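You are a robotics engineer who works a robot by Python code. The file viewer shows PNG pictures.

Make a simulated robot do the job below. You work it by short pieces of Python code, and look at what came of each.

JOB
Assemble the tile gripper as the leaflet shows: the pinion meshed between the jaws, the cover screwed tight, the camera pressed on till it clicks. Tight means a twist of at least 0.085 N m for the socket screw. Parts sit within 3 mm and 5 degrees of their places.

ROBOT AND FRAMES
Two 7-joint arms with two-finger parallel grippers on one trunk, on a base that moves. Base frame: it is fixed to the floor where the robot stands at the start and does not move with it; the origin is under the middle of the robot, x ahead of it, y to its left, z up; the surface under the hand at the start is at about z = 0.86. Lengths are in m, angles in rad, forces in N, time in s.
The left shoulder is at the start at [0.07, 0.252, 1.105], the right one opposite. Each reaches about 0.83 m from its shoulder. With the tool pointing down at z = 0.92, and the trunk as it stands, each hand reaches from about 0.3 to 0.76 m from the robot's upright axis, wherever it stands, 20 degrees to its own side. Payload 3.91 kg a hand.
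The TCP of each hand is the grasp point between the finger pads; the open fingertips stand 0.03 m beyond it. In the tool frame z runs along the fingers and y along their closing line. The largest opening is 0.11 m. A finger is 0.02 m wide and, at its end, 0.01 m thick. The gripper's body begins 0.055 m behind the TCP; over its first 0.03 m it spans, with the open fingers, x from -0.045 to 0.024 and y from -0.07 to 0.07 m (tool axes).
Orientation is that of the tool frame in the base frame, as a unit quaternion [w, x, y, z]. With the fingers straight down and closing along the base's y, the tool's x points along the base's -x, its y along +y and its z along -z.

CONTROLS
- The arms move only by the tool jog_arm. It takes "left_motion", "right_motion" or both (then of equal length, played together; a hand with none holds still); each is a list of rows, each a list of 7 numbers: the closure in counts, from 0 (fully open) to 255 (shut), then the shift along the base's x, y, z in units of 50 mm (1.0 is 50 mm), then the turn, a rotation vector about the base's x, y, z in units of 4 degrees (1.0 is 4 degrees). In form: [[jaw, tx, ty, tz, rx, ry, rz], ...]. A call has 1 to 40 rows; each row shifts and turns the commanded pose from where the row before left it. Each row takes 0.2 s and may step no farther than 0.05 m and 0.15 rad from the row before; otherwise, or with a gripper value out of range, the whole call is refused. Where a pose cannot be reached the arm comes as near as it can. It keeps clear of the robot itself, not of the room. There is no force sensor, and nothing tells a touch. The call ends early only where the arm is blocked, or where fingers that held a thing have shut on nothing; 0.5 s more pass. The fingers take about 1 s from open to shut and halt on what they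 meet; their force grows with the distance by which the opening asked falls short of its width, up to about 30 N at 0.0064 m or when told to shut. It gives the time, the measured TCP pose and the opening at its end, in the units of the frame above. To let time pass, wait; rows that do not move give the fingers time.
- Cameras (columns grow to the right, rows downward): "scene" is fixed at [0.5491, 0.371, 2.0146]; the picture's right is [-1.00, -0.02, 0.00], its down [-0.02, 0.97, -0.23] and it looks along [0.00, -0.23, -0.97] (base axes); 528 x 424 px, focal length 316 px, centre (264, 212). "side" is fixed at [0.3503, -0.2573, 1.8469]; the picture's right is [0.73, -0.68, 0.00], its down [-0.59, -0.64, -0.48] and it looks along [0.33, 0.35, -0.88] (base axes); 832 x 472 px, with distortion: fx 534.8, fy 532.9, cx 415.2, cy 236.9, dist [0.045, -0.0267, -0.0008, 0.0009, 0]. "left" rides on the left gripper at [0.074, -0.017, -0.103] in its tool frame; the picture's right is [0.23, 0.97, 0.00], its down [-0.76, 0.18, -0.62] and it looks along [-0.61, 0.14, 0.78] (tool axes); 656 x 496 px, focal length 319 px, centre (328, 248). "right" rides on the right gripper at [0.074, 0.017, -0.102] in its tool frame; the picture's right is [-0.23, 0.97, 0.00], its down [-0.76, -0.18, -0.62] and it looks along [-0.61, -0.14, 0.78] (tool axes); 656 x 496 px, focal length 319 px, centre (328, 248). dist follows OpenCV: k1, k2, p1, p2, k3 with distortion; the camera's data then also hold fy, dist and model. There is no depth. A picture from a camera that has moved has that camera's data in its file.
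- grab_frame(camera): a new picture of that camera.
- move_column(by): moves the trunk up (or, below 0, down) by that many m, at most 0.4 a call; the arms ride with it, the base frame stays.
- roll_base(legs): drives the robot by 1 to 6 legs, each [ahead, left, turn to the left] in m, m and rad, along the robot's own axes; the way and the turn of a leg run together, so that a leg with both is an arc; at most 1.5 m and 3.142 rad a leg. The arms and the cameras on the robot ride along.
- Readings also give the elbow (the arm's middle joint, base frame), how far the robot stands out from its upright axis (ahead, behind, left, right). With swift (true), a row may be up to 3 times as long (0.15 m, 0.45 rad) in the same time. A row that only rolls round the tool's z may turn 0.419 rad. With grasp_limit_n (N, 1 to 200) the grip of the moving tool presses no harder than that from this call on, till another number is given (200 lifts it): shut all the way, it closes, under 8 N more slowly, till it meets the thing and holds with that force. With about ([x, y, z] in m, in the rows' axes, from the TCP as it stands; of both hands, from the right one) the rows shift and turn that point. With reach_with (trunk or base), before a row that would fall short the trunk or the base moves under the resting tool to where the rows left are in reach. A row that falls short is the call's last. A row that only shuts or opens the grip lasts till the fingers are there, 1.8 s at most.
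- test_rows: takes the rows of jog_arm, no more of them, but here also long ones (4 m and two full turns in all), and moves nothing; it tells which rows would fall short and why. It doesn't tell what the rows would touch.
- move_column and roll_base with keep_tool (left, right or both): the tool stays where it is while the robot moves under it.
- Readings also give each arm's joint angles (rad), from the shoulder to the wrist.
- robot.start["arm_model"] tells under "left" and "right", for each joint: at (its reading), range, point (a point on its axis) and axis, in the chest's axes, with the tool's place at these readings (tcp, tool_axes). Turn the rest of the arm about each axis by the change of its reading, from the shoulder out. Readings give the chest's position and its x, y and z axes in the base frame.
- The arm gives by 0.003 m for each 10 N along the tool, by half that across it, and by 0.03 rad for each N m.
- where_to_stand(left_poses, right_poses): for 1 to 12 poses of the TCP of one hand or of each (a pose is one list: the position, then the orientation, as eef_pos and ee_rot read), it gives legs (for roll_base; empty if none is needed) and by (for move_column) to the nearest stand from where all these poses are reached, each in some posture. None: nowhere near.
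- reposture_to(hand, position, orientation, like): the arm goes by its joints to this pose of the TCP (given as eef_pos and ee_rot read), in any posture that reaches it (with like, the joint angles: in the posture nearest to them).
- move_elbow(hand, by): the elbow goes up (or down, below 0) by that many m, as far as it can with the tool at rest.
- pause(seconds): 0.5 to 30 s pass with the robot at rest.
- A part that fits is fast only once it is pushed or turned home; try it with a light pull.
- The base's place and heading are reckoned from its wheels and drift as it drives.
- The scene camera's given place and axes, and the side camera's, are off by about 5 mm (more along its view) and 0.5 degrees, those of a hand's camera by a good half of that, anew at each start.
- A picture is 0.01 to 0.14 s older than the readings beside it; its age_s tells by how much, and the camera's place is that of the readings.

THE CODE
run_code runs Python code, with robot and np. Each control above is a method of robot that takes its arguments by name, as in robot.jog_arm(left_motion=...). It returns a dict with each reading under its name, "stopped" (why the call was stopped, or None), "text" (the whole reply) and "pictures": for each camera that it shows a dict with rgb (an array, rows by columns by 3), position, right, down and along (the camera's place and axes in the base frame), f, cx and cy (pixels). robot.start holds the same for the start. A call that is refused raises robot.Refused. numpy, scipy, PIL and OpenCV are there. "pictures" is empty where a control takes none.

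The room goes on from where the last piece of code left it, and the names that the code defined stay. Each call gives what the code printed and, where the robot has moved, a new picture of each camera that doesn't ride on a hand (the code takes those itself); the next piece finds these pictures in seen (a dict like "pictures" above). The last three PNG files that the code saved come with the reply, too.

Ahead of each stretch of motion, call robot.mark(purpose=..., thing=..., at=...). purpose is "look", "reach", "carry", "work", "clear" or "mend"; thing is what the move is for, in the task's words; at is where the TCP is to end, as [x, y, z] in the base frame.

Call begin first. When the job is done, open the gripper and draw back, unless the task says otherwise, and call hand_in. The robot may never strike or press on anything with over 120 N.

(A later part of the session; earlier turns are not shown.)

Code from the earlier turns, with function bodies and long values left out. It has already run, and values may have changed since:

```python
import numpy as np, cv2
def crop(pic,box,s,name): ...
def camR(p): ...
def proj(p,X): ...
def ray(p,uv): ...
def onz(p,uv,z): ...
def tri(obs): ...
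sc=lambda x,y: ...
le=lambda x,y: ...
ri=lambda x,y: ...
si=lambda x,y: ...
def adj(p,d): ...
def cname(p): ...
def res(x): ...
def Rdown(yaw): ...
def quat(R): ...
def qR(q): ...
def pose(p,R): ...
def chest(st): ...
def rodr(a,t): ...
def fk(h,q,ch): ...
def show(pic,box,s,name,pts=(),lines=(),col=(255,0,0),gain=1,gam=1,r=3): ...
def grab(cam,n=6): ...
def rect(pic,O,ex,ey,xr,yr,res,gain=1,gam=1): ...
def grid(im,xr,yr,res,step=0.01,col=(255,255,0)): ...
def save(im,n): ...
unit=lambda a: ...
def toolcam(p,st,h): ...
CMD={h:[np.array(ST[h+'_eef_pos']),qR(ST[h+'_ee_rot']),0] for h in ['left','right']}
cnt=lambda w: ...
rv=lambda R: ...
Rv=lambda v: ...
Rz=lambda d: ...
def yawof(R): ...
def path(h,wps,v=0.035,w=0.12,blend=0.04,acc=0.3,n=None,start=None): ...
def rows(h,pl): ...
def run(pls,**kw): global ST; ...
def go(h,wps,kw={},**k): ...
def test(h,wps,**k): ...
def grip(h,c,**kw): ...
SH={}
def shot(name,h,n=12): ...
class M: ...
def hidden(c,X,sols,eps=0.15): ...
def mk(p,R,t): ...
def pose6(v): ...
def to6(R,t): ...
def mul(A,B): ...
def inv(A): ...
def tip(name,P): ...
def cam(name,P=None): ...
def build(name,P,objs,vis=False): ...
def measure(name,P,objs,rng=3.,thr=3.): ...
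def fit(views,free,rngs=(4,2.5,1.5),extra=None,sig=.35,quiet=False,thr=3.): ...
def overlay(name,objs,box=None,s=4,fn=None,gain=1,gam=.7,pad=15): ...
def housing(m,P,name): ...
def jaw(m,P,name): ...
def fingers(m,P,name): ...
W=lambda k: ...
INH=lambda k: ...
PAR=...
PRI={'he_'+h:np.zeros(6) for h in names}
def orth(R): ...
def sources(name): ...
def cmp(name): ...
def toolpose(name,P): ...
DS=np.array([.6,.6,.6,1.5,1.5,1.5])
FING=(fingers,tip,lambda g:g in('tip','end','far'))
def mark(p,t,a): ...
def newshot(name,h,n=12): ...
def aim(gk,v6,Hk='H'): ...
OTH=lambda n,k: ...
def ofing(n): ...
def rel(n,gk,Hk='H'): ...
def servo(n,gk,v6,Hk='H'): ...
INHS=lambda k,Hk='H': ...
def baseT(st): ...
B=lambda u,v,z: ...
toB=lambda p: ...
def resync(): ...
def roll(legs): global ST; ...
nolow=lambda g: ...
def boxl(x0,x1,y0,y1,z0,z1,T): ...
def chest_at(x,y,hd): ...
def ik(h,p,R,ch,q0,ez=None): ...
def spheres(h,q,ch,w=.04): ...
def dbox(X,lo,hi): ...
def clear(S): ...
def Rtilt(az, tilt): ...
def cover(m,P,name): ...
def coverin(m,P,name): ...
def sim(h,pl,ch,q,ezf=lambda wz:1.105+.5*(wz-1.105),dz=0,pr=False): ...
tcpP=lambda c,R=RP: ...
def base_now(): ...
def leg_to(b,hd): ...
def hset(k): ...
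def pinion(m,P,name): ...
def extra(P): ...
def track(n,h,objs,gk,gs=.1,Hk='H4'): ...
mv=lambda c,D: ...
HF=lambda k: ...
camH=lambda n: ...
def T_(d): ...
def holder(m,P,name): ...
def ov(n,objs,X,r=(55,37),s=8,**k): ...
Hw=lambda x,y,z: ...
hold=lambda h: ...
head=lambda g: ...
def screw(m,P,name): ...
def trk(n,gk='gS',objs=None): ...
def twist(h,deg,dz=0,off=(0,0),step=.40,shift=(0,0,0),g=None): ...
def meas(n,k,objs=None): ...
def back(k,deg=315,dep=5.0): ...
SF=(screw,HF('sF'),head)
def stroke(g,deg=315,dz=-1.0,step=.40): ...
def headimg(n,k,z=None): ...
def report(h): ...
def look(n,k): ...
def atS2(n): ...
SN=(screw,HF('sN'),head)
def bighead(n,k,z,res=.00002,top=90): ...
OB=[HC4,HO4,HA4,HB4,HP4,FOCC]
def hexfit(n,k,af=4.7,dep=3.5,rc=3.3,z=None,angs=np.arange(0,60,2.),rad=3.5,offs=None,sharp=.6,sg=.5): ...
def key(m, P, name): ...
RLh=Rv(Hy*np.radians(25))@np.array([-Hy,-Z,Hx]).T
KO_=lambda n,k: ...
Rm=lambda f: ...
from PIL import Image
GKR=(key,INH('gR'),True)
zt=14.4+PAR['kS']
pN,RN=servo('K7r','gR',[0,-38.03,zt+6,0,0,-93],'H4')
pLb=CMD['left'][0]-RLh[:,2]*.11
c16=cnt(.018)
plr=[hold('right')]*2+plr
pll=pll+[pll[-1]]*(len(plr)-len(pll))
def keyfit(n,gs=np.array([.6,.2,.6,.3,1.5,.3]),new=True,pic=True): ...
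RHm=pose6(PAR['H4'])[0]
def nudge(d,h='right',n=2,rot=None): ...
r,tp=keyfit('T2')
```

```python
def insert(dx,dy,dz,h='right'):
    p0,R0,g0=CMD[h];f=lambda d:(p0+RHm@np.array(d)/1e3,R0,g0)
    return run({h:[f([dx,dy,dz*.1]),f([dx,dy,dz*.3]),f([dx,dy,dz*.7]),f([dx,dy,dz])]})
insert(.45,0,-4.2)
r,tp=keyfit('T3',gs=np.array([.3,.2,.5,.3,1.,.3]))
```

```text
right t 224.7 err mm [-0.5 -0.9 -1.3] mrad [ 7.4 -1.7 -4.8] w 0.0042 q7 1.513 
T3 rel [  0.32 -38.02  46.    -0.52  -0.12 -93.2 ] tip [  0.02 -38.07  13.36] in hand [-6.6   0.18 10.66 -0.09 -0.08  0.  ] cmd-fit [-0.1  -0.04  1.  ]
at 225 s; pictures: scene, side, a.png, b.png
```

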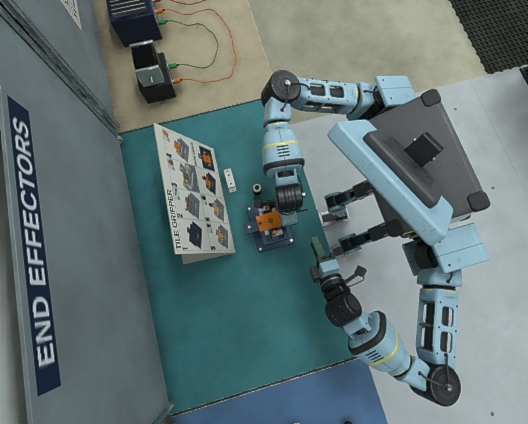

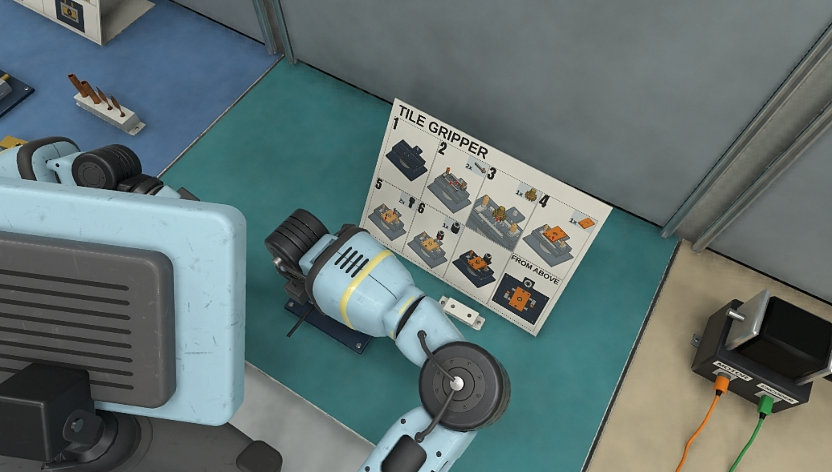

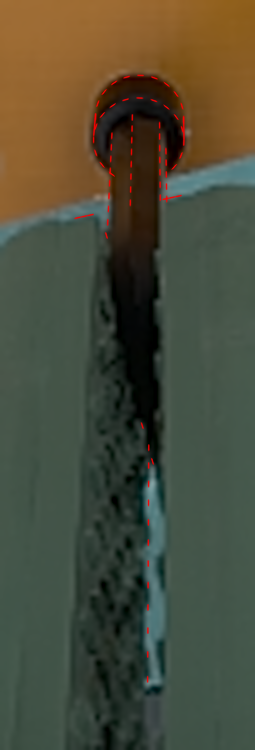

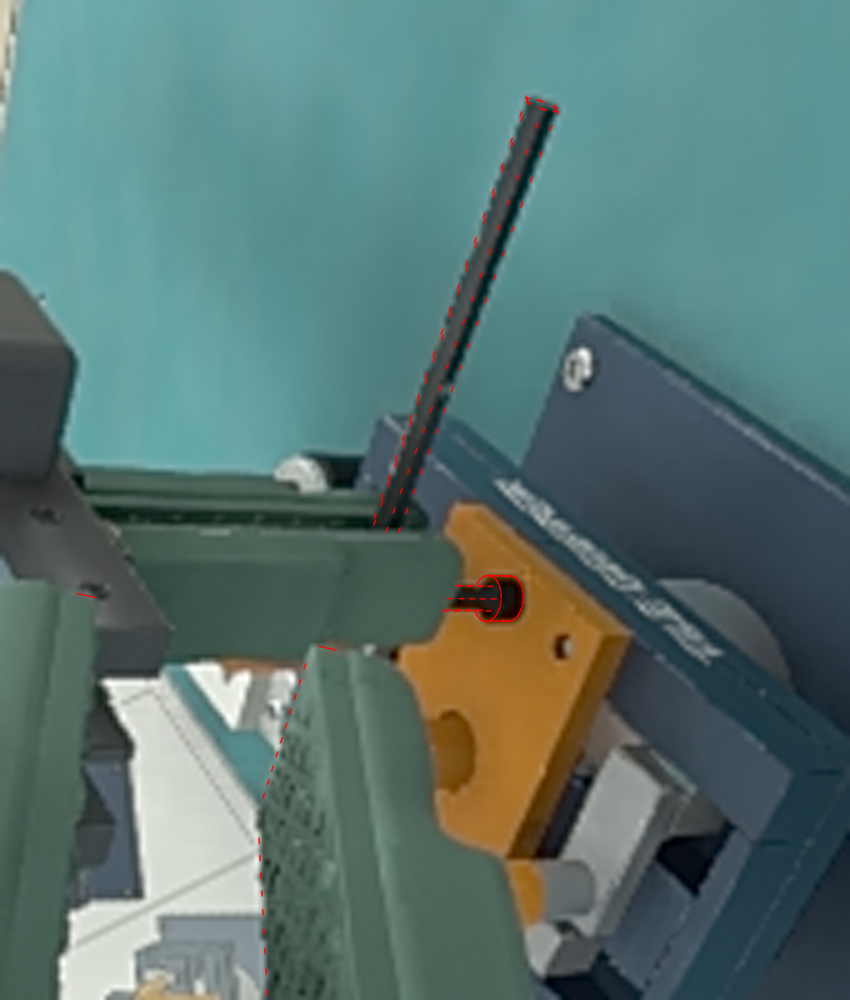

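```python
mark('work','near screw: tighten with the hex key',CMD['right'][0])
run({'right':twist('right',-10,0,off=(-6.6,.15),step=.05)})
r,tp=keyfit('T4',gs=np.array([.3,.2,.5,.3,1.,1.5]))
```

```text
right t 226.1 err mm [-0.3 -0.4 -3.5] mrad [ 5.6 -4.5  5.3] w 0.0042 q7 1.681 
T4 rel [   0.29  -37.79   43.82   -0.43    0.79 -103.27] tip [  0.15 -37.29  11.19] in hand [-6.59  0.26 11.06 -0.13  0.72 -0.46] cmd-fit [-0.27 -0.2   3.59]
at 226 s; pictures: scene, side, a.png, b.png
```

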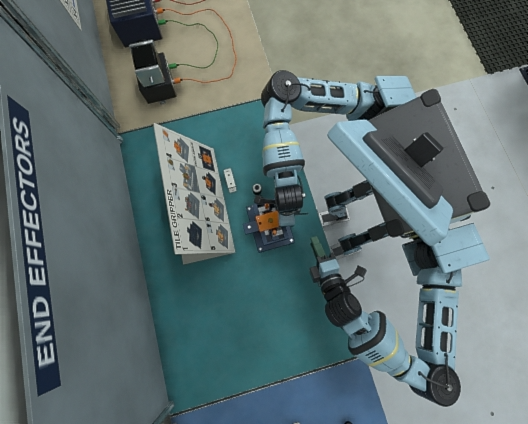

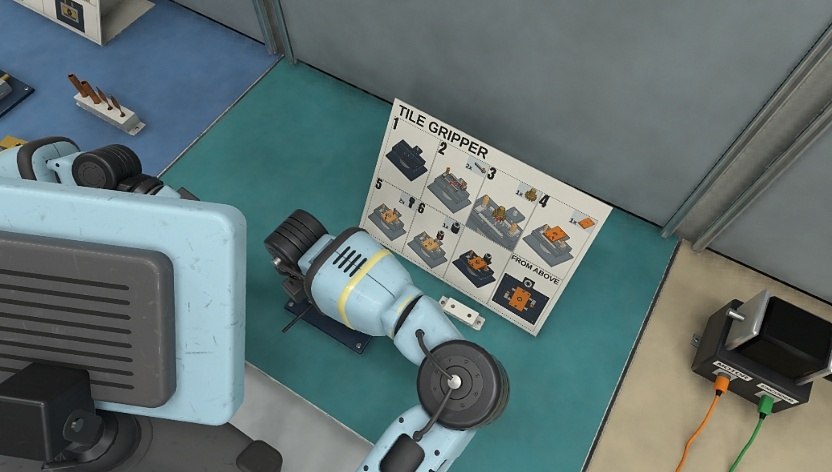

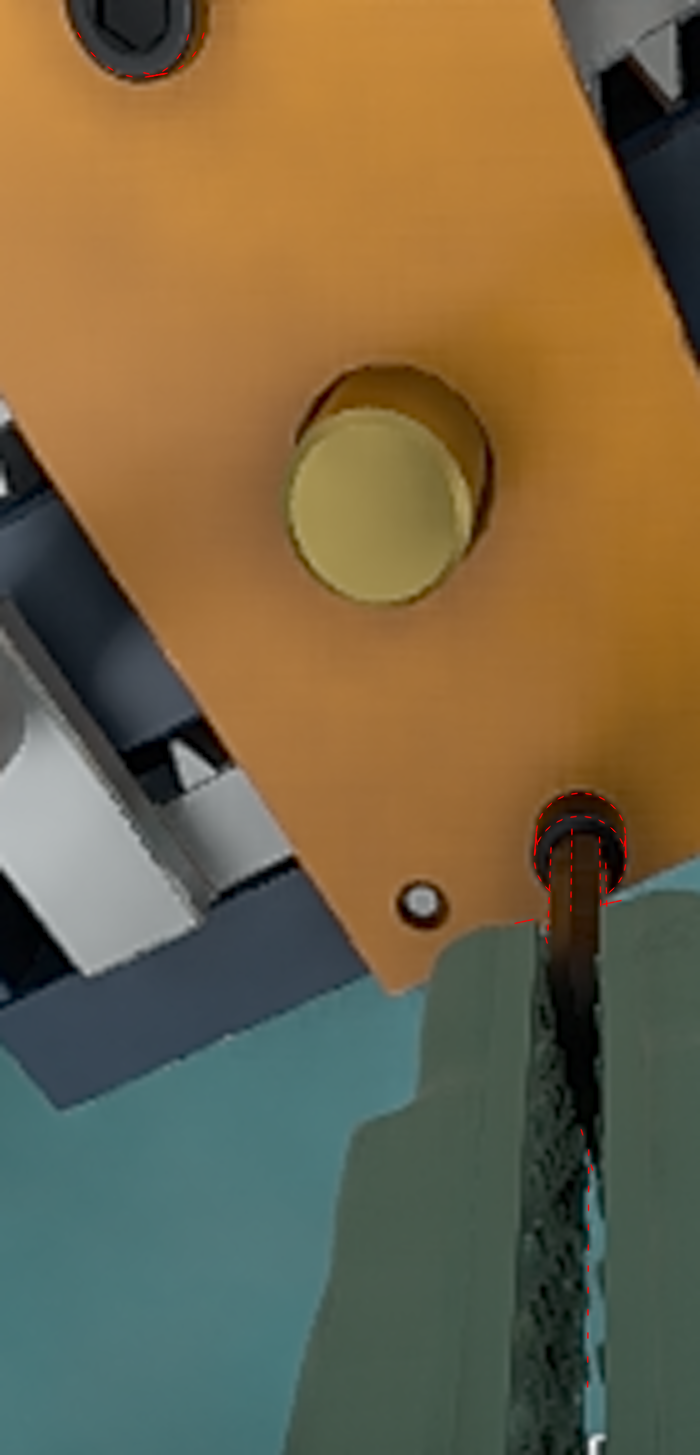

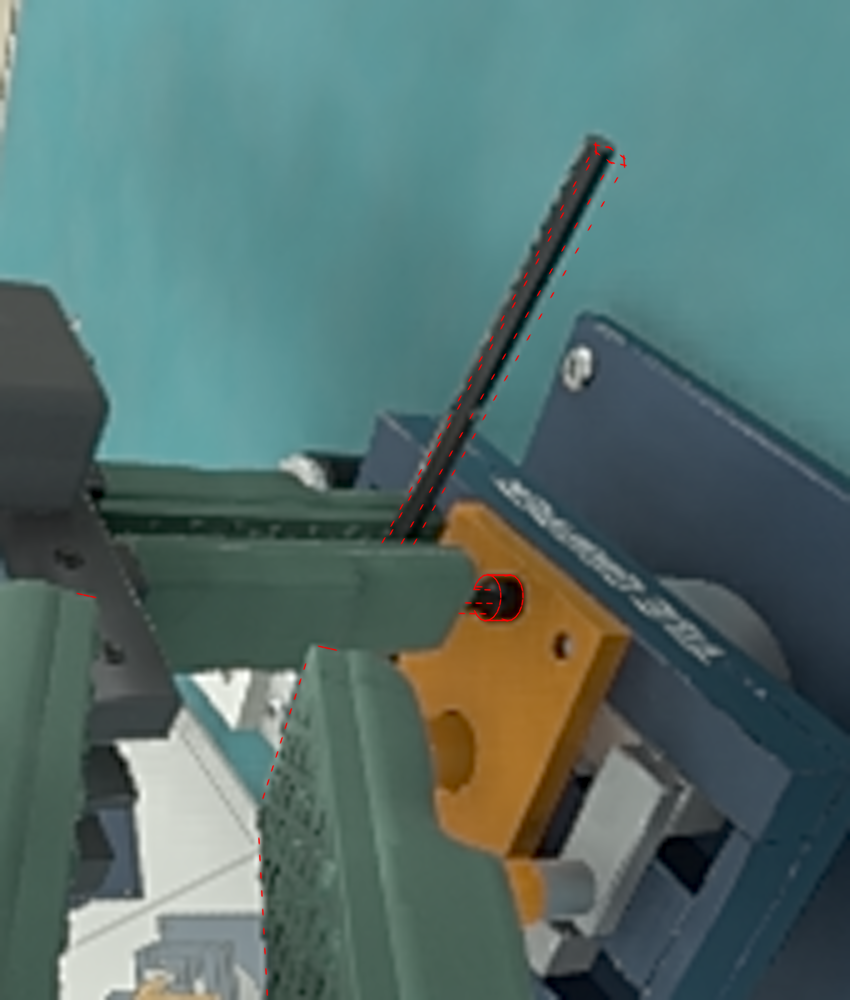

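```python
GRn=np.array([-6.6,.15,10.75,-.05,0,0.])
for y0 in [0.5,1.2,2]:
    PAR['gR']=GRn+[0,0,0,0,0,y0]
    r,tp=keyfit('T4',gs=np.array([.1,.1,.1,.1,.2,1.5]),new=False)
```

```text
T4 rel [   0.18  -37.77   43.49   -0.34    0.07 -101.82] tip [  0.   -37.69  10.85] in hand [-6.58  0.16 10.74 -0.04 -0.01  0.99] cmd-fit [-0.27 -0.21  3.61]
T4 rel [   0.18  -37.77   43.5    -0.34    0.08 -101.81] tip [  0.   -37.69  10.86] in hand [-6.58  0.16 10.73 -0.04 -0.    1.01] cmd-fit [-0.27 -0.21  3.59]
T4 rel [   0.19  -37.77   43.47   -0.34    0.09 -101.74] tip [  0.01 -37.68  10.84] in hand [-6.58  0.16 10.73 -0.04  0.01  1.06] cmd-fit [-0.27 -0.2   3.61]
at 226 s; pictures: a.png, b.png
```

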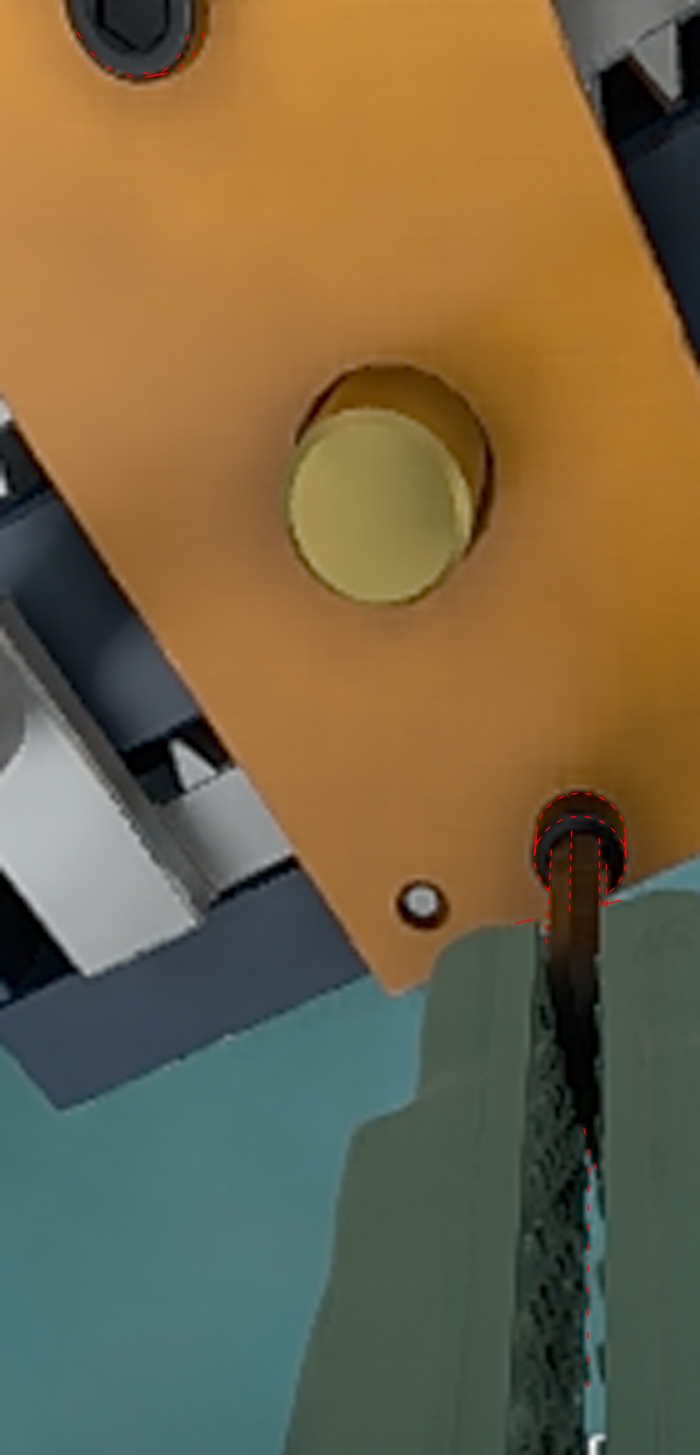

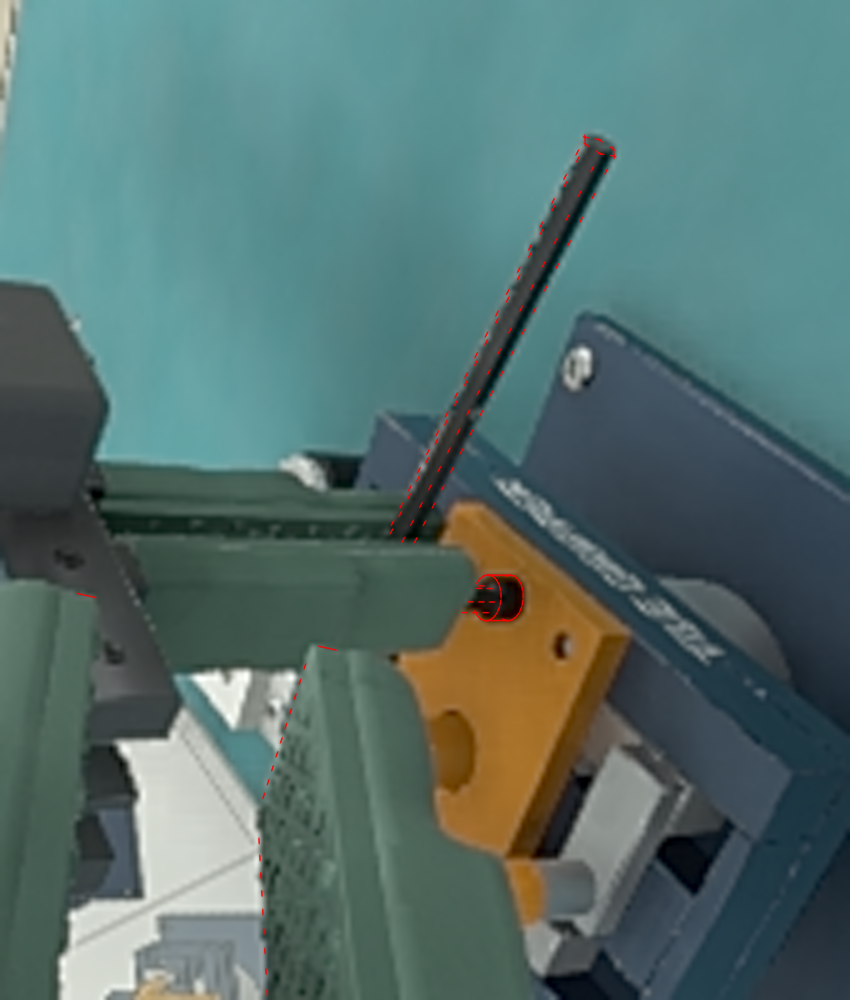

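```python
def keyfit2(n,y0s=(0,1.5,3,5),pic=True):
    newshot(n,'right');newshot(n+'l','left')
    for y0 in y0s:
        PAR['gR']=GRn+[0,0,0,0,0,y0]
        r,tp=keyfit(n,gs=np.array([.15,.3,.15,.3,.3,2.5]),new=False,pic=False)
    if pic:
        overlay(n,[GKR,FING],None,4,'a.png',pad=30)
        overlay(n+'l',[(key,OTH(n,'gR'),True),ofing(n),FING,SN,SF],(290,60,490,260),4,'b.png')
    return r,tp
run({'right':twist('right',-10,0,off=(-6.6,.15),step=.05)})
r,tp=keyfit2('T5')
```

```text
right t 227.4 err mm [-0.8 -0.9 -3.4] mrad [ 5.5 -3.  13.8] w 0.0044 q7 1.841 
T5 rel [   0.18  -37.84   43.46   -0.32   -0.02 -114.47] tip [  0.   -37.78  10.82] in hand [-6.61 -0.01 10.73  0.04 -0.02 -2.24] cmd-fit [-0.14  0.06  3.62]
T5 rel [   0.23  -37.9    43.41   -0.26    0.08 -109.06] tip [  0.1  -37.8   10.78] in hand [-6.57  0.04 10.69  0.11  0.02  3.16] cmd-fit [-0.14  0.08  3.62]
T5 rel [   0.22  -37.91   43.4    -0.24    0.14 -108.98] tip [  0.11 -37.79  10.76] in hand [-6.55  0.04 10.67  0.13  0.08  3.24] cmd-fit [-0.14  0.08  3.63]
T5 rel [   0.22  -37.9    43.4    -0.24    0.13 -108.99] tip [  0.11 -37.79  10.76] in hand [-6.56  0.04 10.68  0.13  0.07  3.23] cmd-fit [-0.14  0.08  3.63]
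at 227 s; pictures: scene, side, a.png, b.png
```

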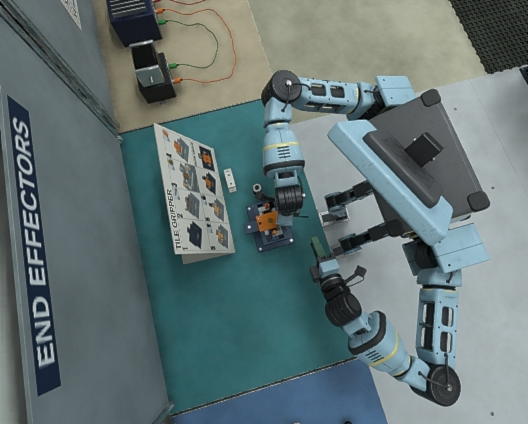

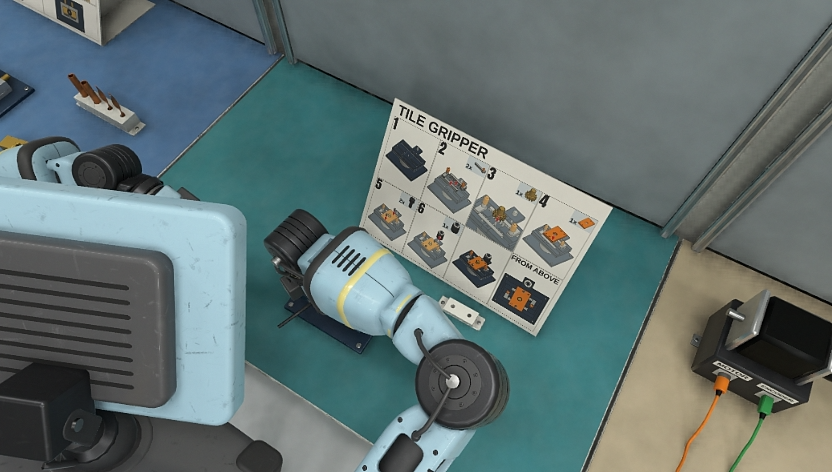

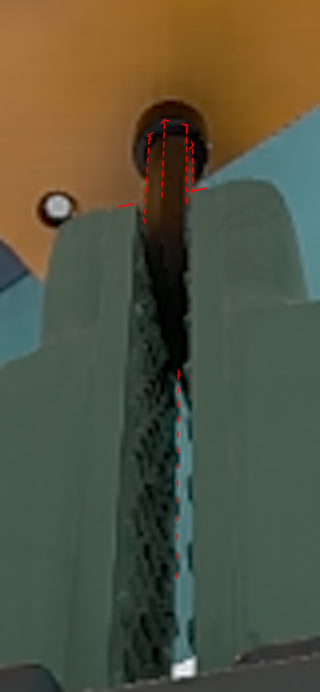

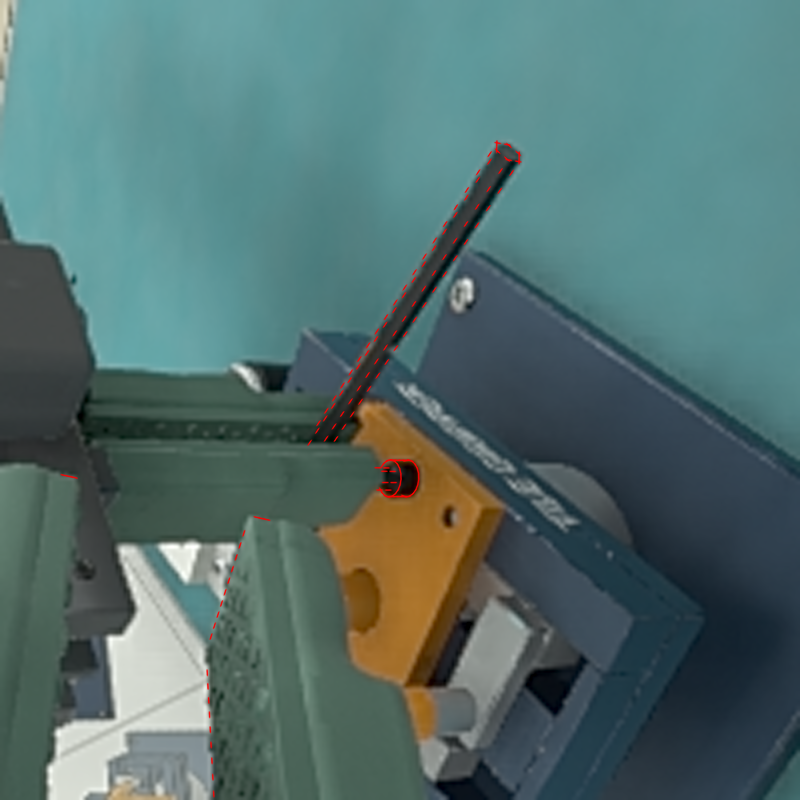

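```python
PAR['gR']=GRn.copy()
pl=twist('right',5.5,0.3,off=(-6.6,.15),step=.1)
pF,RF=servo('T4','gR',[0,37.96,14.2+PAR['kS']+4,0,0,-58],'H4')
RF=Rv(np.array([0,0,0.]))@RF
st=pl[-1]
pl2=path('right',[(st[0]+[0,0,.006],st[1]),(st[0]+[0,0,.026],st[1]),(pF+[0,0,.018],RF),(pF,RF)],v=.022,w=.14,blend=.015,start=st)
for q in pl+pl2: print(np.round(RHm.T@(q[0]-Hw(0,0,0))*1e3,1),round(yawof(q[1]),1))
```

```text
[ -2.  -44.3  66.5] 175.8
[ -1.7 -44.4  66.6] 178.5
[ -1.7 -44.4  72.8] 178.5
[ -1.7 -44.1  85.2] 178.5
[ -1.2 -36.3  91.8] -177.0
[ -0.4 -25.8  92.4] -169.5
[  0.3 -14.2  92.3] -162.0
[ 1.1 -2.5 92.1] -154.5
[ 1.9  9.1 92. ] -146.9
[ 2.7 20.5 91.7] -139.4
[ 3.2 27.8 89.7] -132.7
[ 3.5 32.  79.9] -132.2
[ 3.5 32.  73.7] -132.2
at 227 s; pictures: none, as the robot has not moved
```

```python
mark('carry','hex key to the far screw',pF)
run({'right':pl+pl2})
PAR['gR']=GRn.copy()
r,tp=keyfit('T6',gs=np.array([.3,.2,.3,.2,.5,1.]),pic=False)
overlay('T6',[GKR,FING,SF],None,5,'a.png',pad=30)
overlay('T6l',[(key,OTH('T6','gR'),True),ofing('T6'),FING,SN,SF],(250,60,490,300),4,'b.png')
Image.fromarray(SH['T6']['rgb'].astype(np.uint8)).resize((1312,992),Image.LANCZOS).save('c.png')
```

```text
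right t 230.2 err mm [ 1.2 -1.8 -4.5] mrad [-1.3  4.5  1.4] w 0.0045 q7 0.672 
T6 rel [  1.15  37.49  50.07  -0.02  -0.42 -57.9 ] tip [ 1.27 37.28 17.44] in hand [-6.43  0.16 11.08 -0.13 -0.02  0.24] cmd-fit [-0.3   0.78  4.67]
at 230 s; pictures: scene, side, a.png, b.png, c.png
```

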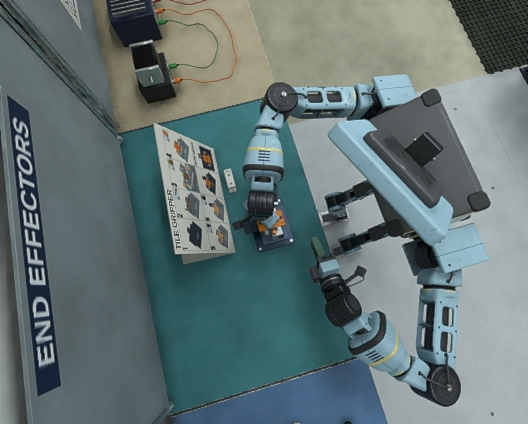

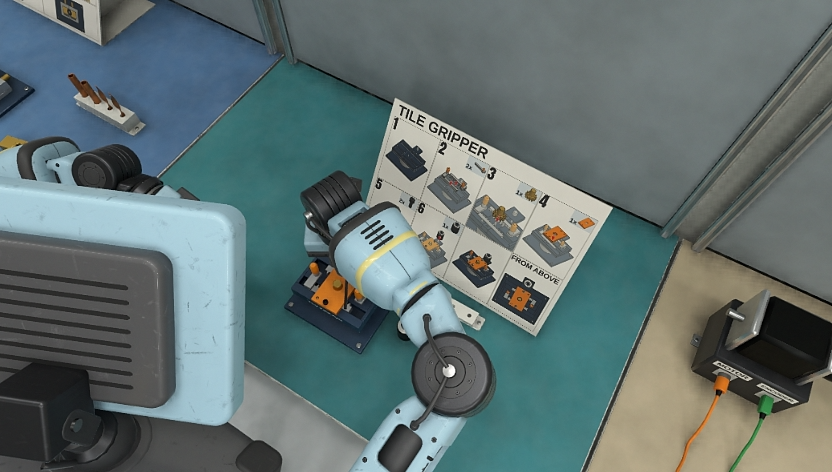

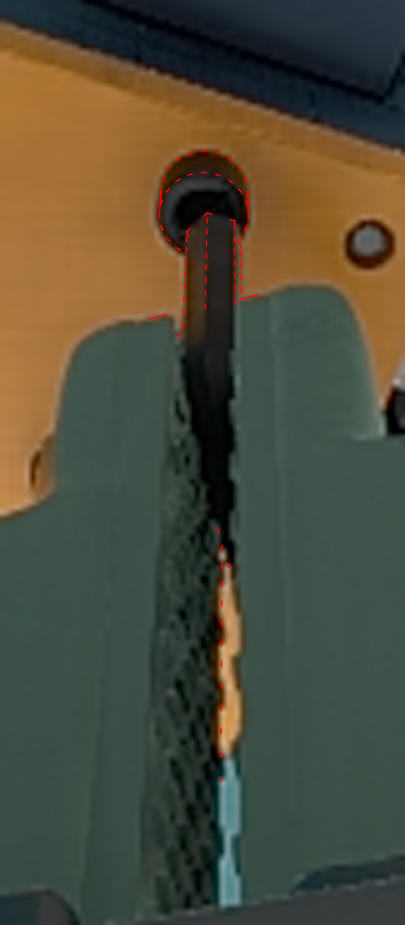

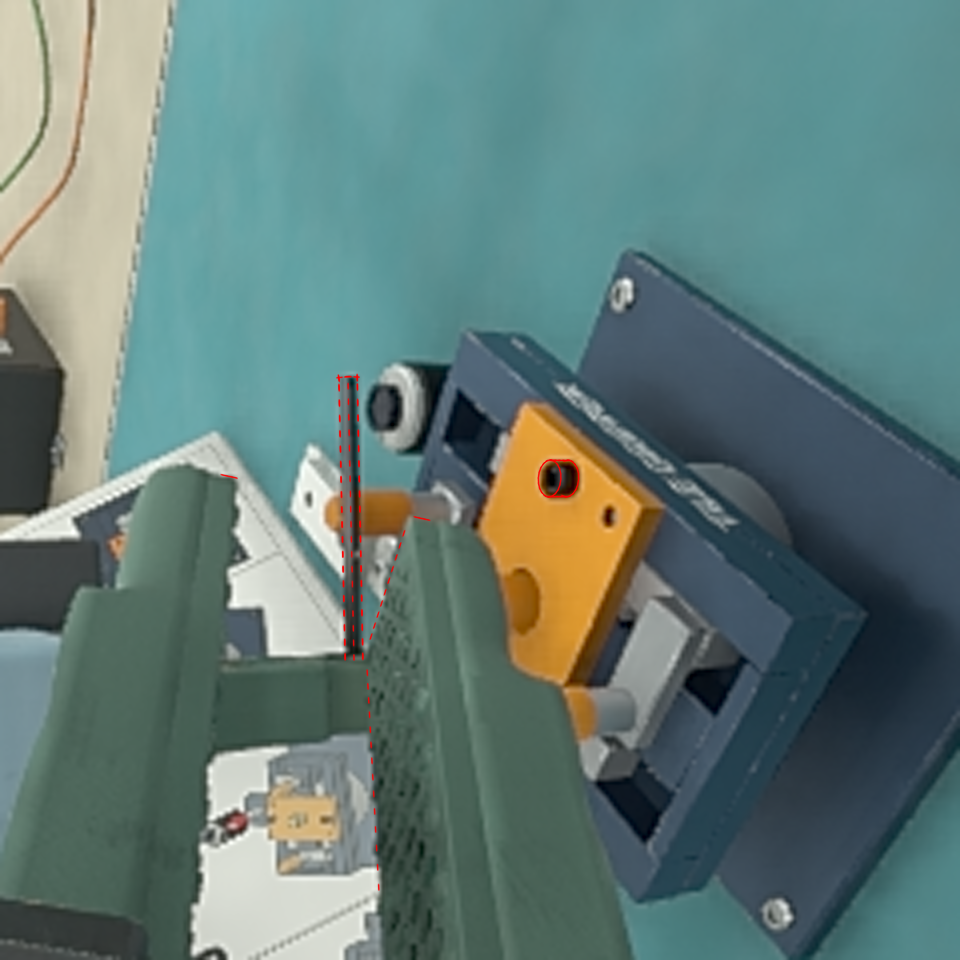

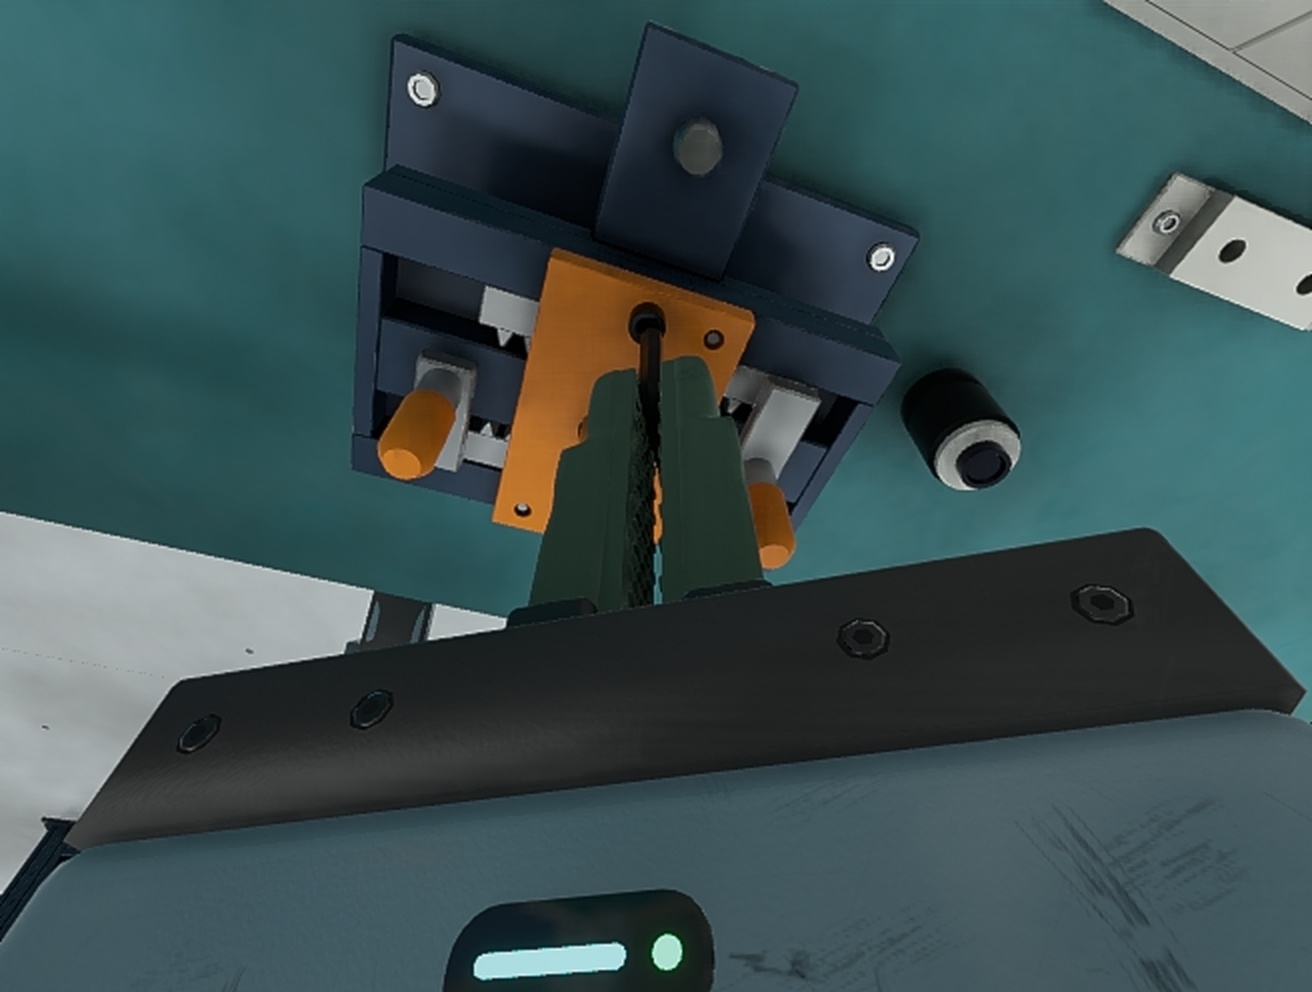

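```python
mark('work','hex key into the far screw',CMD['right'][0]+[0,0,-.0065])
insert(-0.03-tp[0],37.96-tp[1],-6.4)
PAR['gR']=GRn.copy()
r,tp=keyfit('T7',gs=np.array([.2,.2,.3,.2,.4,1.]),pic=False)
overlay('T7',[GKR,FING,SF],None,5,'a.png',pad=30)
```

```text
right t 231.3 err mm [-0.7 -1.1 -1.7] mrad [-1.3  4.5 -0.4] w 0.0045 q7 0.675 
T7 rel [ -0.73  38.11  46.05   0.09  -0.42 -58.04] tip [-0.56 37.94 13.41] in hand [-6.59  0.17 11.   -0.08  0.    0.23] cmd-fit [0.04 0.32 2.21]
at 231 s; pictures: scene, side, a.png
```

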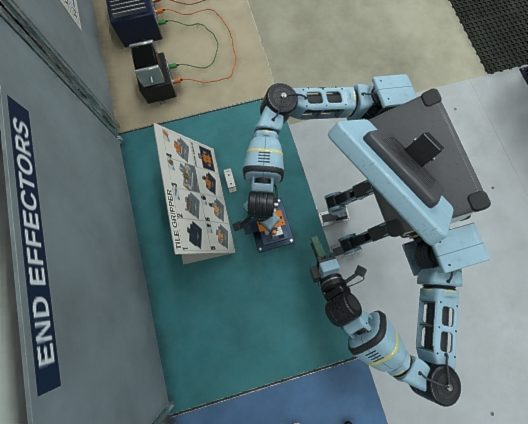

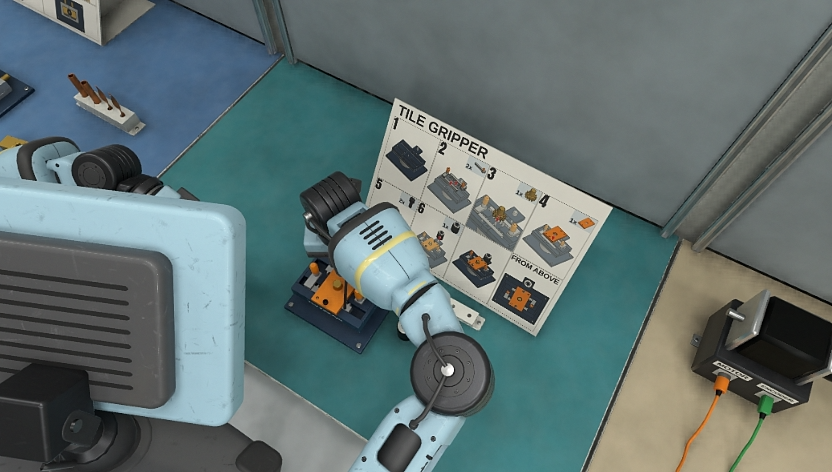

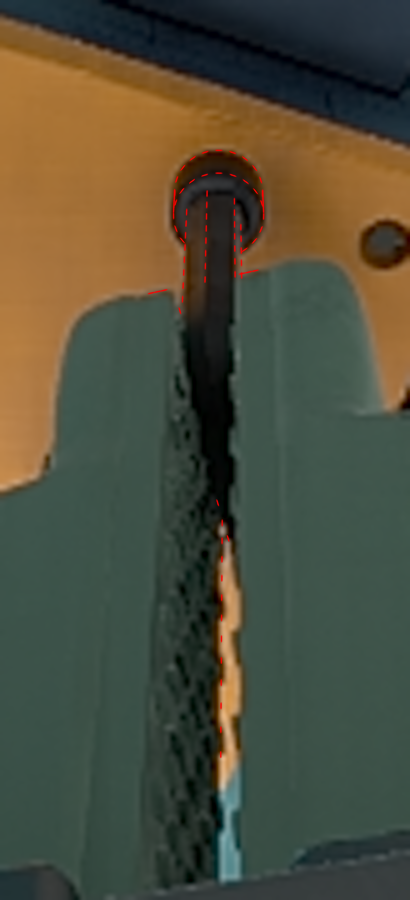

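```python
mark('work','far screw: tighten with the hex key',CMD['right'][0])
pl=twist('right',-10,0,off=(-6.6,.15),step=.05)
pl=[(q[0]+RHm@np.array([.45,0,0])/1e3,q[1],q[2]) for q in pl]
run({'right':pl})
r,tp=keyfit2('T8',(0.5,1.5,3))
```

```text
right t 232.6 err mm [-0.2 -0.9 -4.6] mrad [0.9 5.9 4.3] w 0.0045 q7 0.846 
T8 rel [ -0.37  38.15  43.13   0.04  -0.26 -70.53] tip [-0.3  38.02 10.49] in hand [-6.54  0.04 10.69 -0.05  0.16 -2.57] cmd-fit [-0.16  0.37  4.8 ]
T8 rel [ -0.25  38.23  43.19  -0.01  -0.35 -67.22] tip [-0.18 38.04 10.55] in hand [-6.58  0.18 10.75 -0.08  0.08  0.73] cmd-fit [-0.16  0.37  4.81]
T8 rel [ -0.25  38.23  43.2    0.    -0.33 -67.16] tip [-0.18 38.06 10.57] in hand [-6.57  0.18 10.75 -0.07  0.1   0.79] cmd-fit [-0.16  0.36  4.79]
at 233 s; pictures: scene, side, a.png, b.png
```

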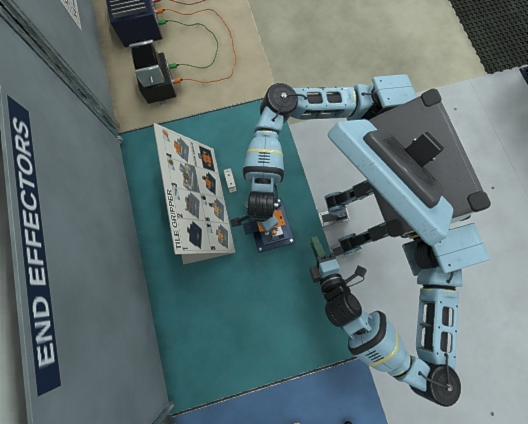

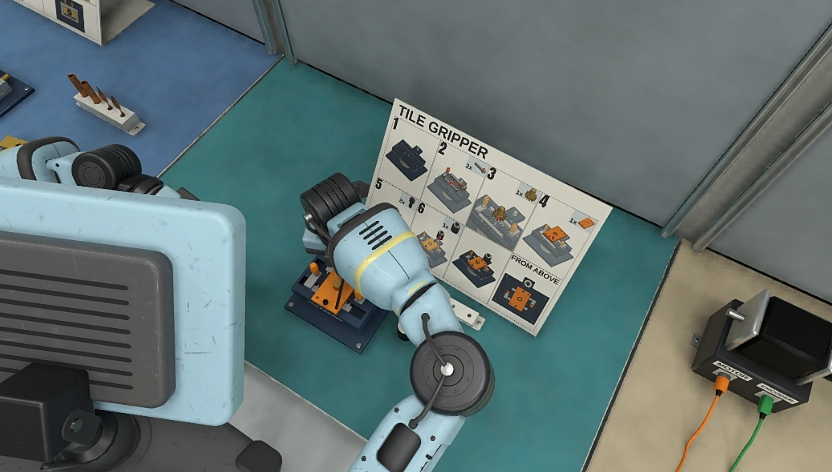

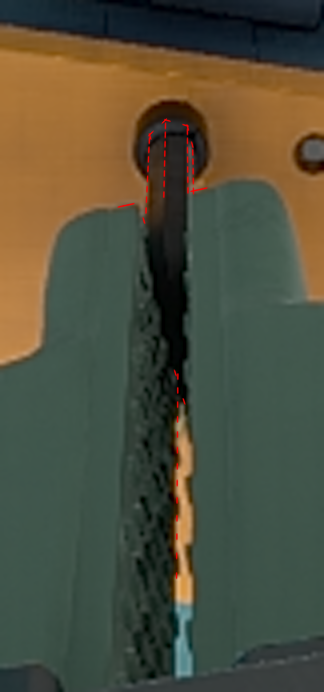

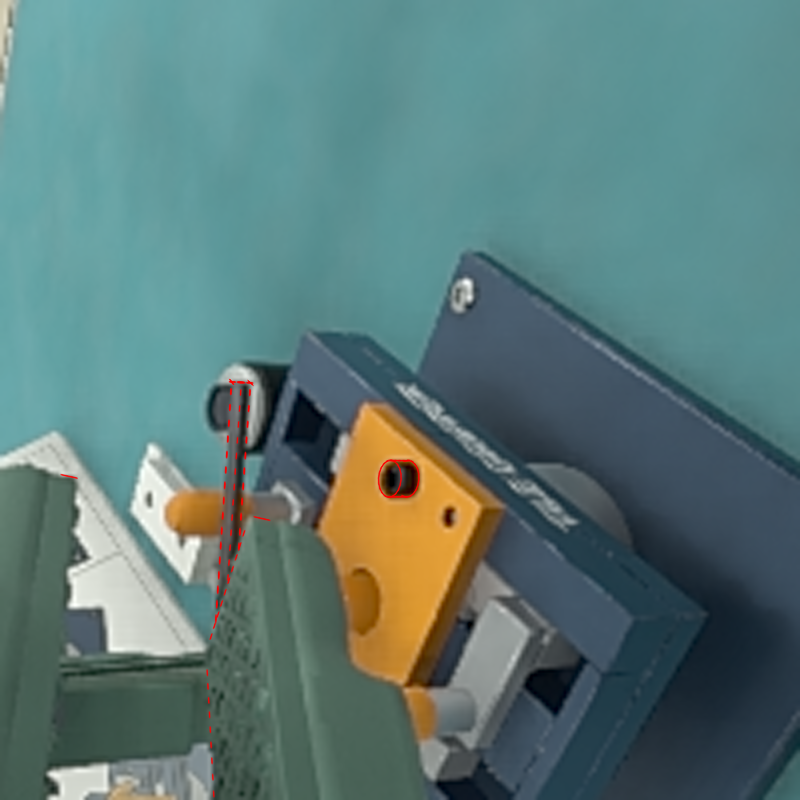

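```python
run({'right':twist('right',-10,0,off=(-6.6,.15),step=.05)})
r,tp=keyfit2('T9',(1.5,3,4.5))
```

```text
right t 233.9 err mm [-1.2 -0.1 -5.2] mrad [ 3.3 -1.4  1.5] w 0.0045 q7 1.025 
T9 rel [ -0.37  37.99  43.16   0.29   0.19 -80.  ] tip [-0.23 38.13 10.53] in hand [-6.61  0.06 10.7  -0.07  0.16 -1.95] cmd-fit [0.25 0.43 4.83]
T9 rel [ -0.3   37.97  43.24   0.32   0.12 -77.  ] tip [-0.14 38.08 10.61] in hand [-6.55  0.12 10.74 -0.04  0.08  1.06] cmd-fit [0.23 0.42 4.79]
T9 rel [ -0.18  38.    43.25   0.26   0.16 -74.27] tip [-0.07 38.13 10.61] in hand [-6.57  0.25 10.74 -0.11  0.14  3.78] cmd-fit [0.24 0.43 4.78]
at 234 s; pictures: scene, side, a.png, b.png
```

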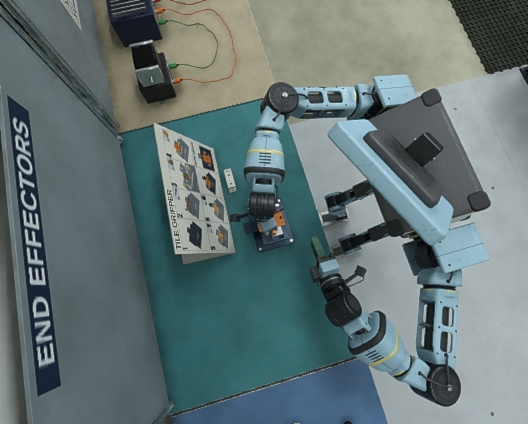

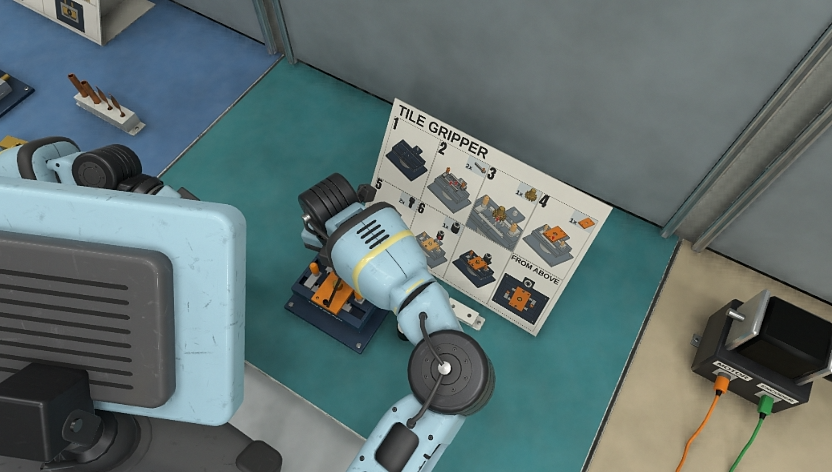

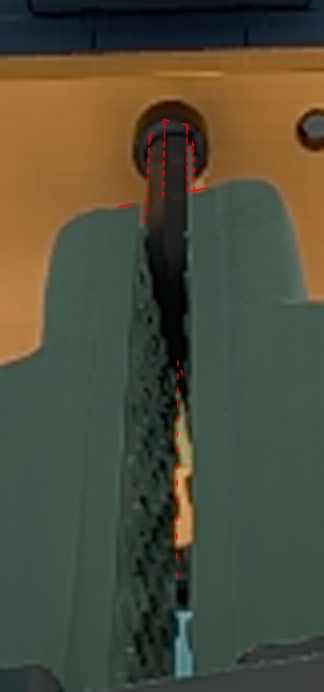

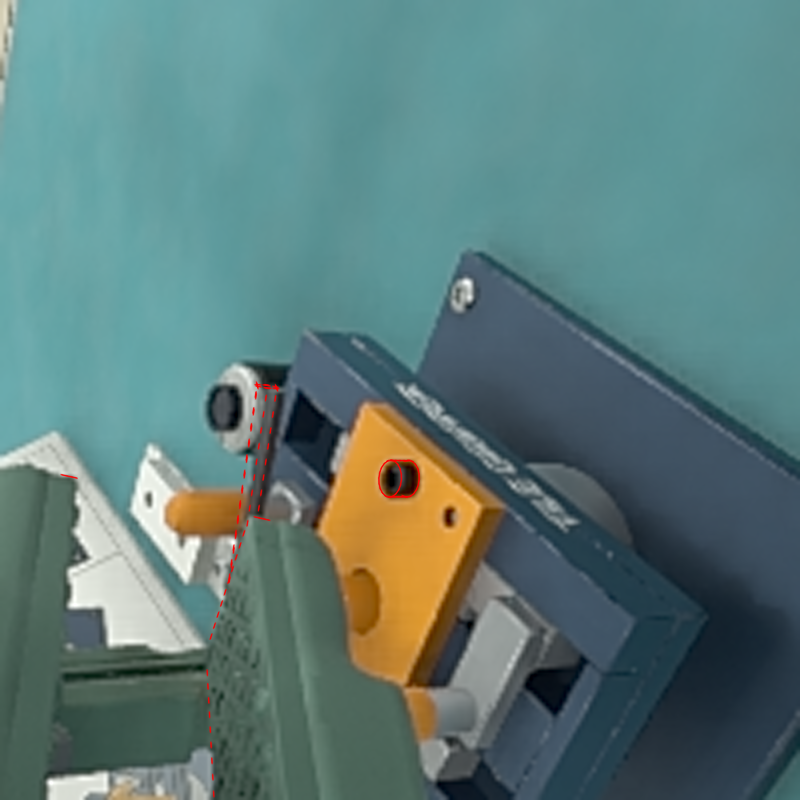

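```python
run({'right':twist('right',-10,0,off=(-6.6,.15),step=.05)})
r,tp=keyfit2('T10',(4.5,3,1))
def crops(ns,box=(305,150,350,315),s=5,fn='c.png'):
    ims=[np.array(Image.fromarray(np.clip(255*(SH[n]['rgb'][box[1]:box[3],box[0]:box[2]]/255.)**.7,0,255).astype(np.uint8)).resize(((box[2]-box[0])*s,(box[3]-box[1])*s),Image.BICUBIC)) for n in ns]
    Image.fromarray(np.hstack(ims)).save(fn)
crops(['T3','T4','T5','T8','T9','T10'])
```

```text
right t 235.1 err mm [-0.1 -0.2 -4.4] mrad [-3.5  1.9 10.4] w 0.0045 q7 1.187 
T10 rel [ -0.33  38.18  43.24   0.49  -0.13 -86.06] tip [-0.05 38.13 10.6 ] in hand [-6.59  0.13 10.74 -0.04  0.07  1.62] cmd-fit [-0.01  0.31  4.76]
T10 rel [ -0.23  38.24  43.27   0.45  -0.35 -82.52] tip [ 0.05 38.08 10.63] in hand [-6.63  0.23 10.76 -0.07 -0.12  5.16] cmd-fit [-0.02  0.3   4.76]
T10 rel [ -0.34  38.19  43.25   0.48  -0.16 -86.14] tip [-0.06 38.12 10.61] in hand [-6.58  0.12 10.74 -0.05  0.04  1.53] cmd-fit [-0.02  0.3   4.76]
at 235 s; pictures: scene, side, a.png, b.png, c.png
```

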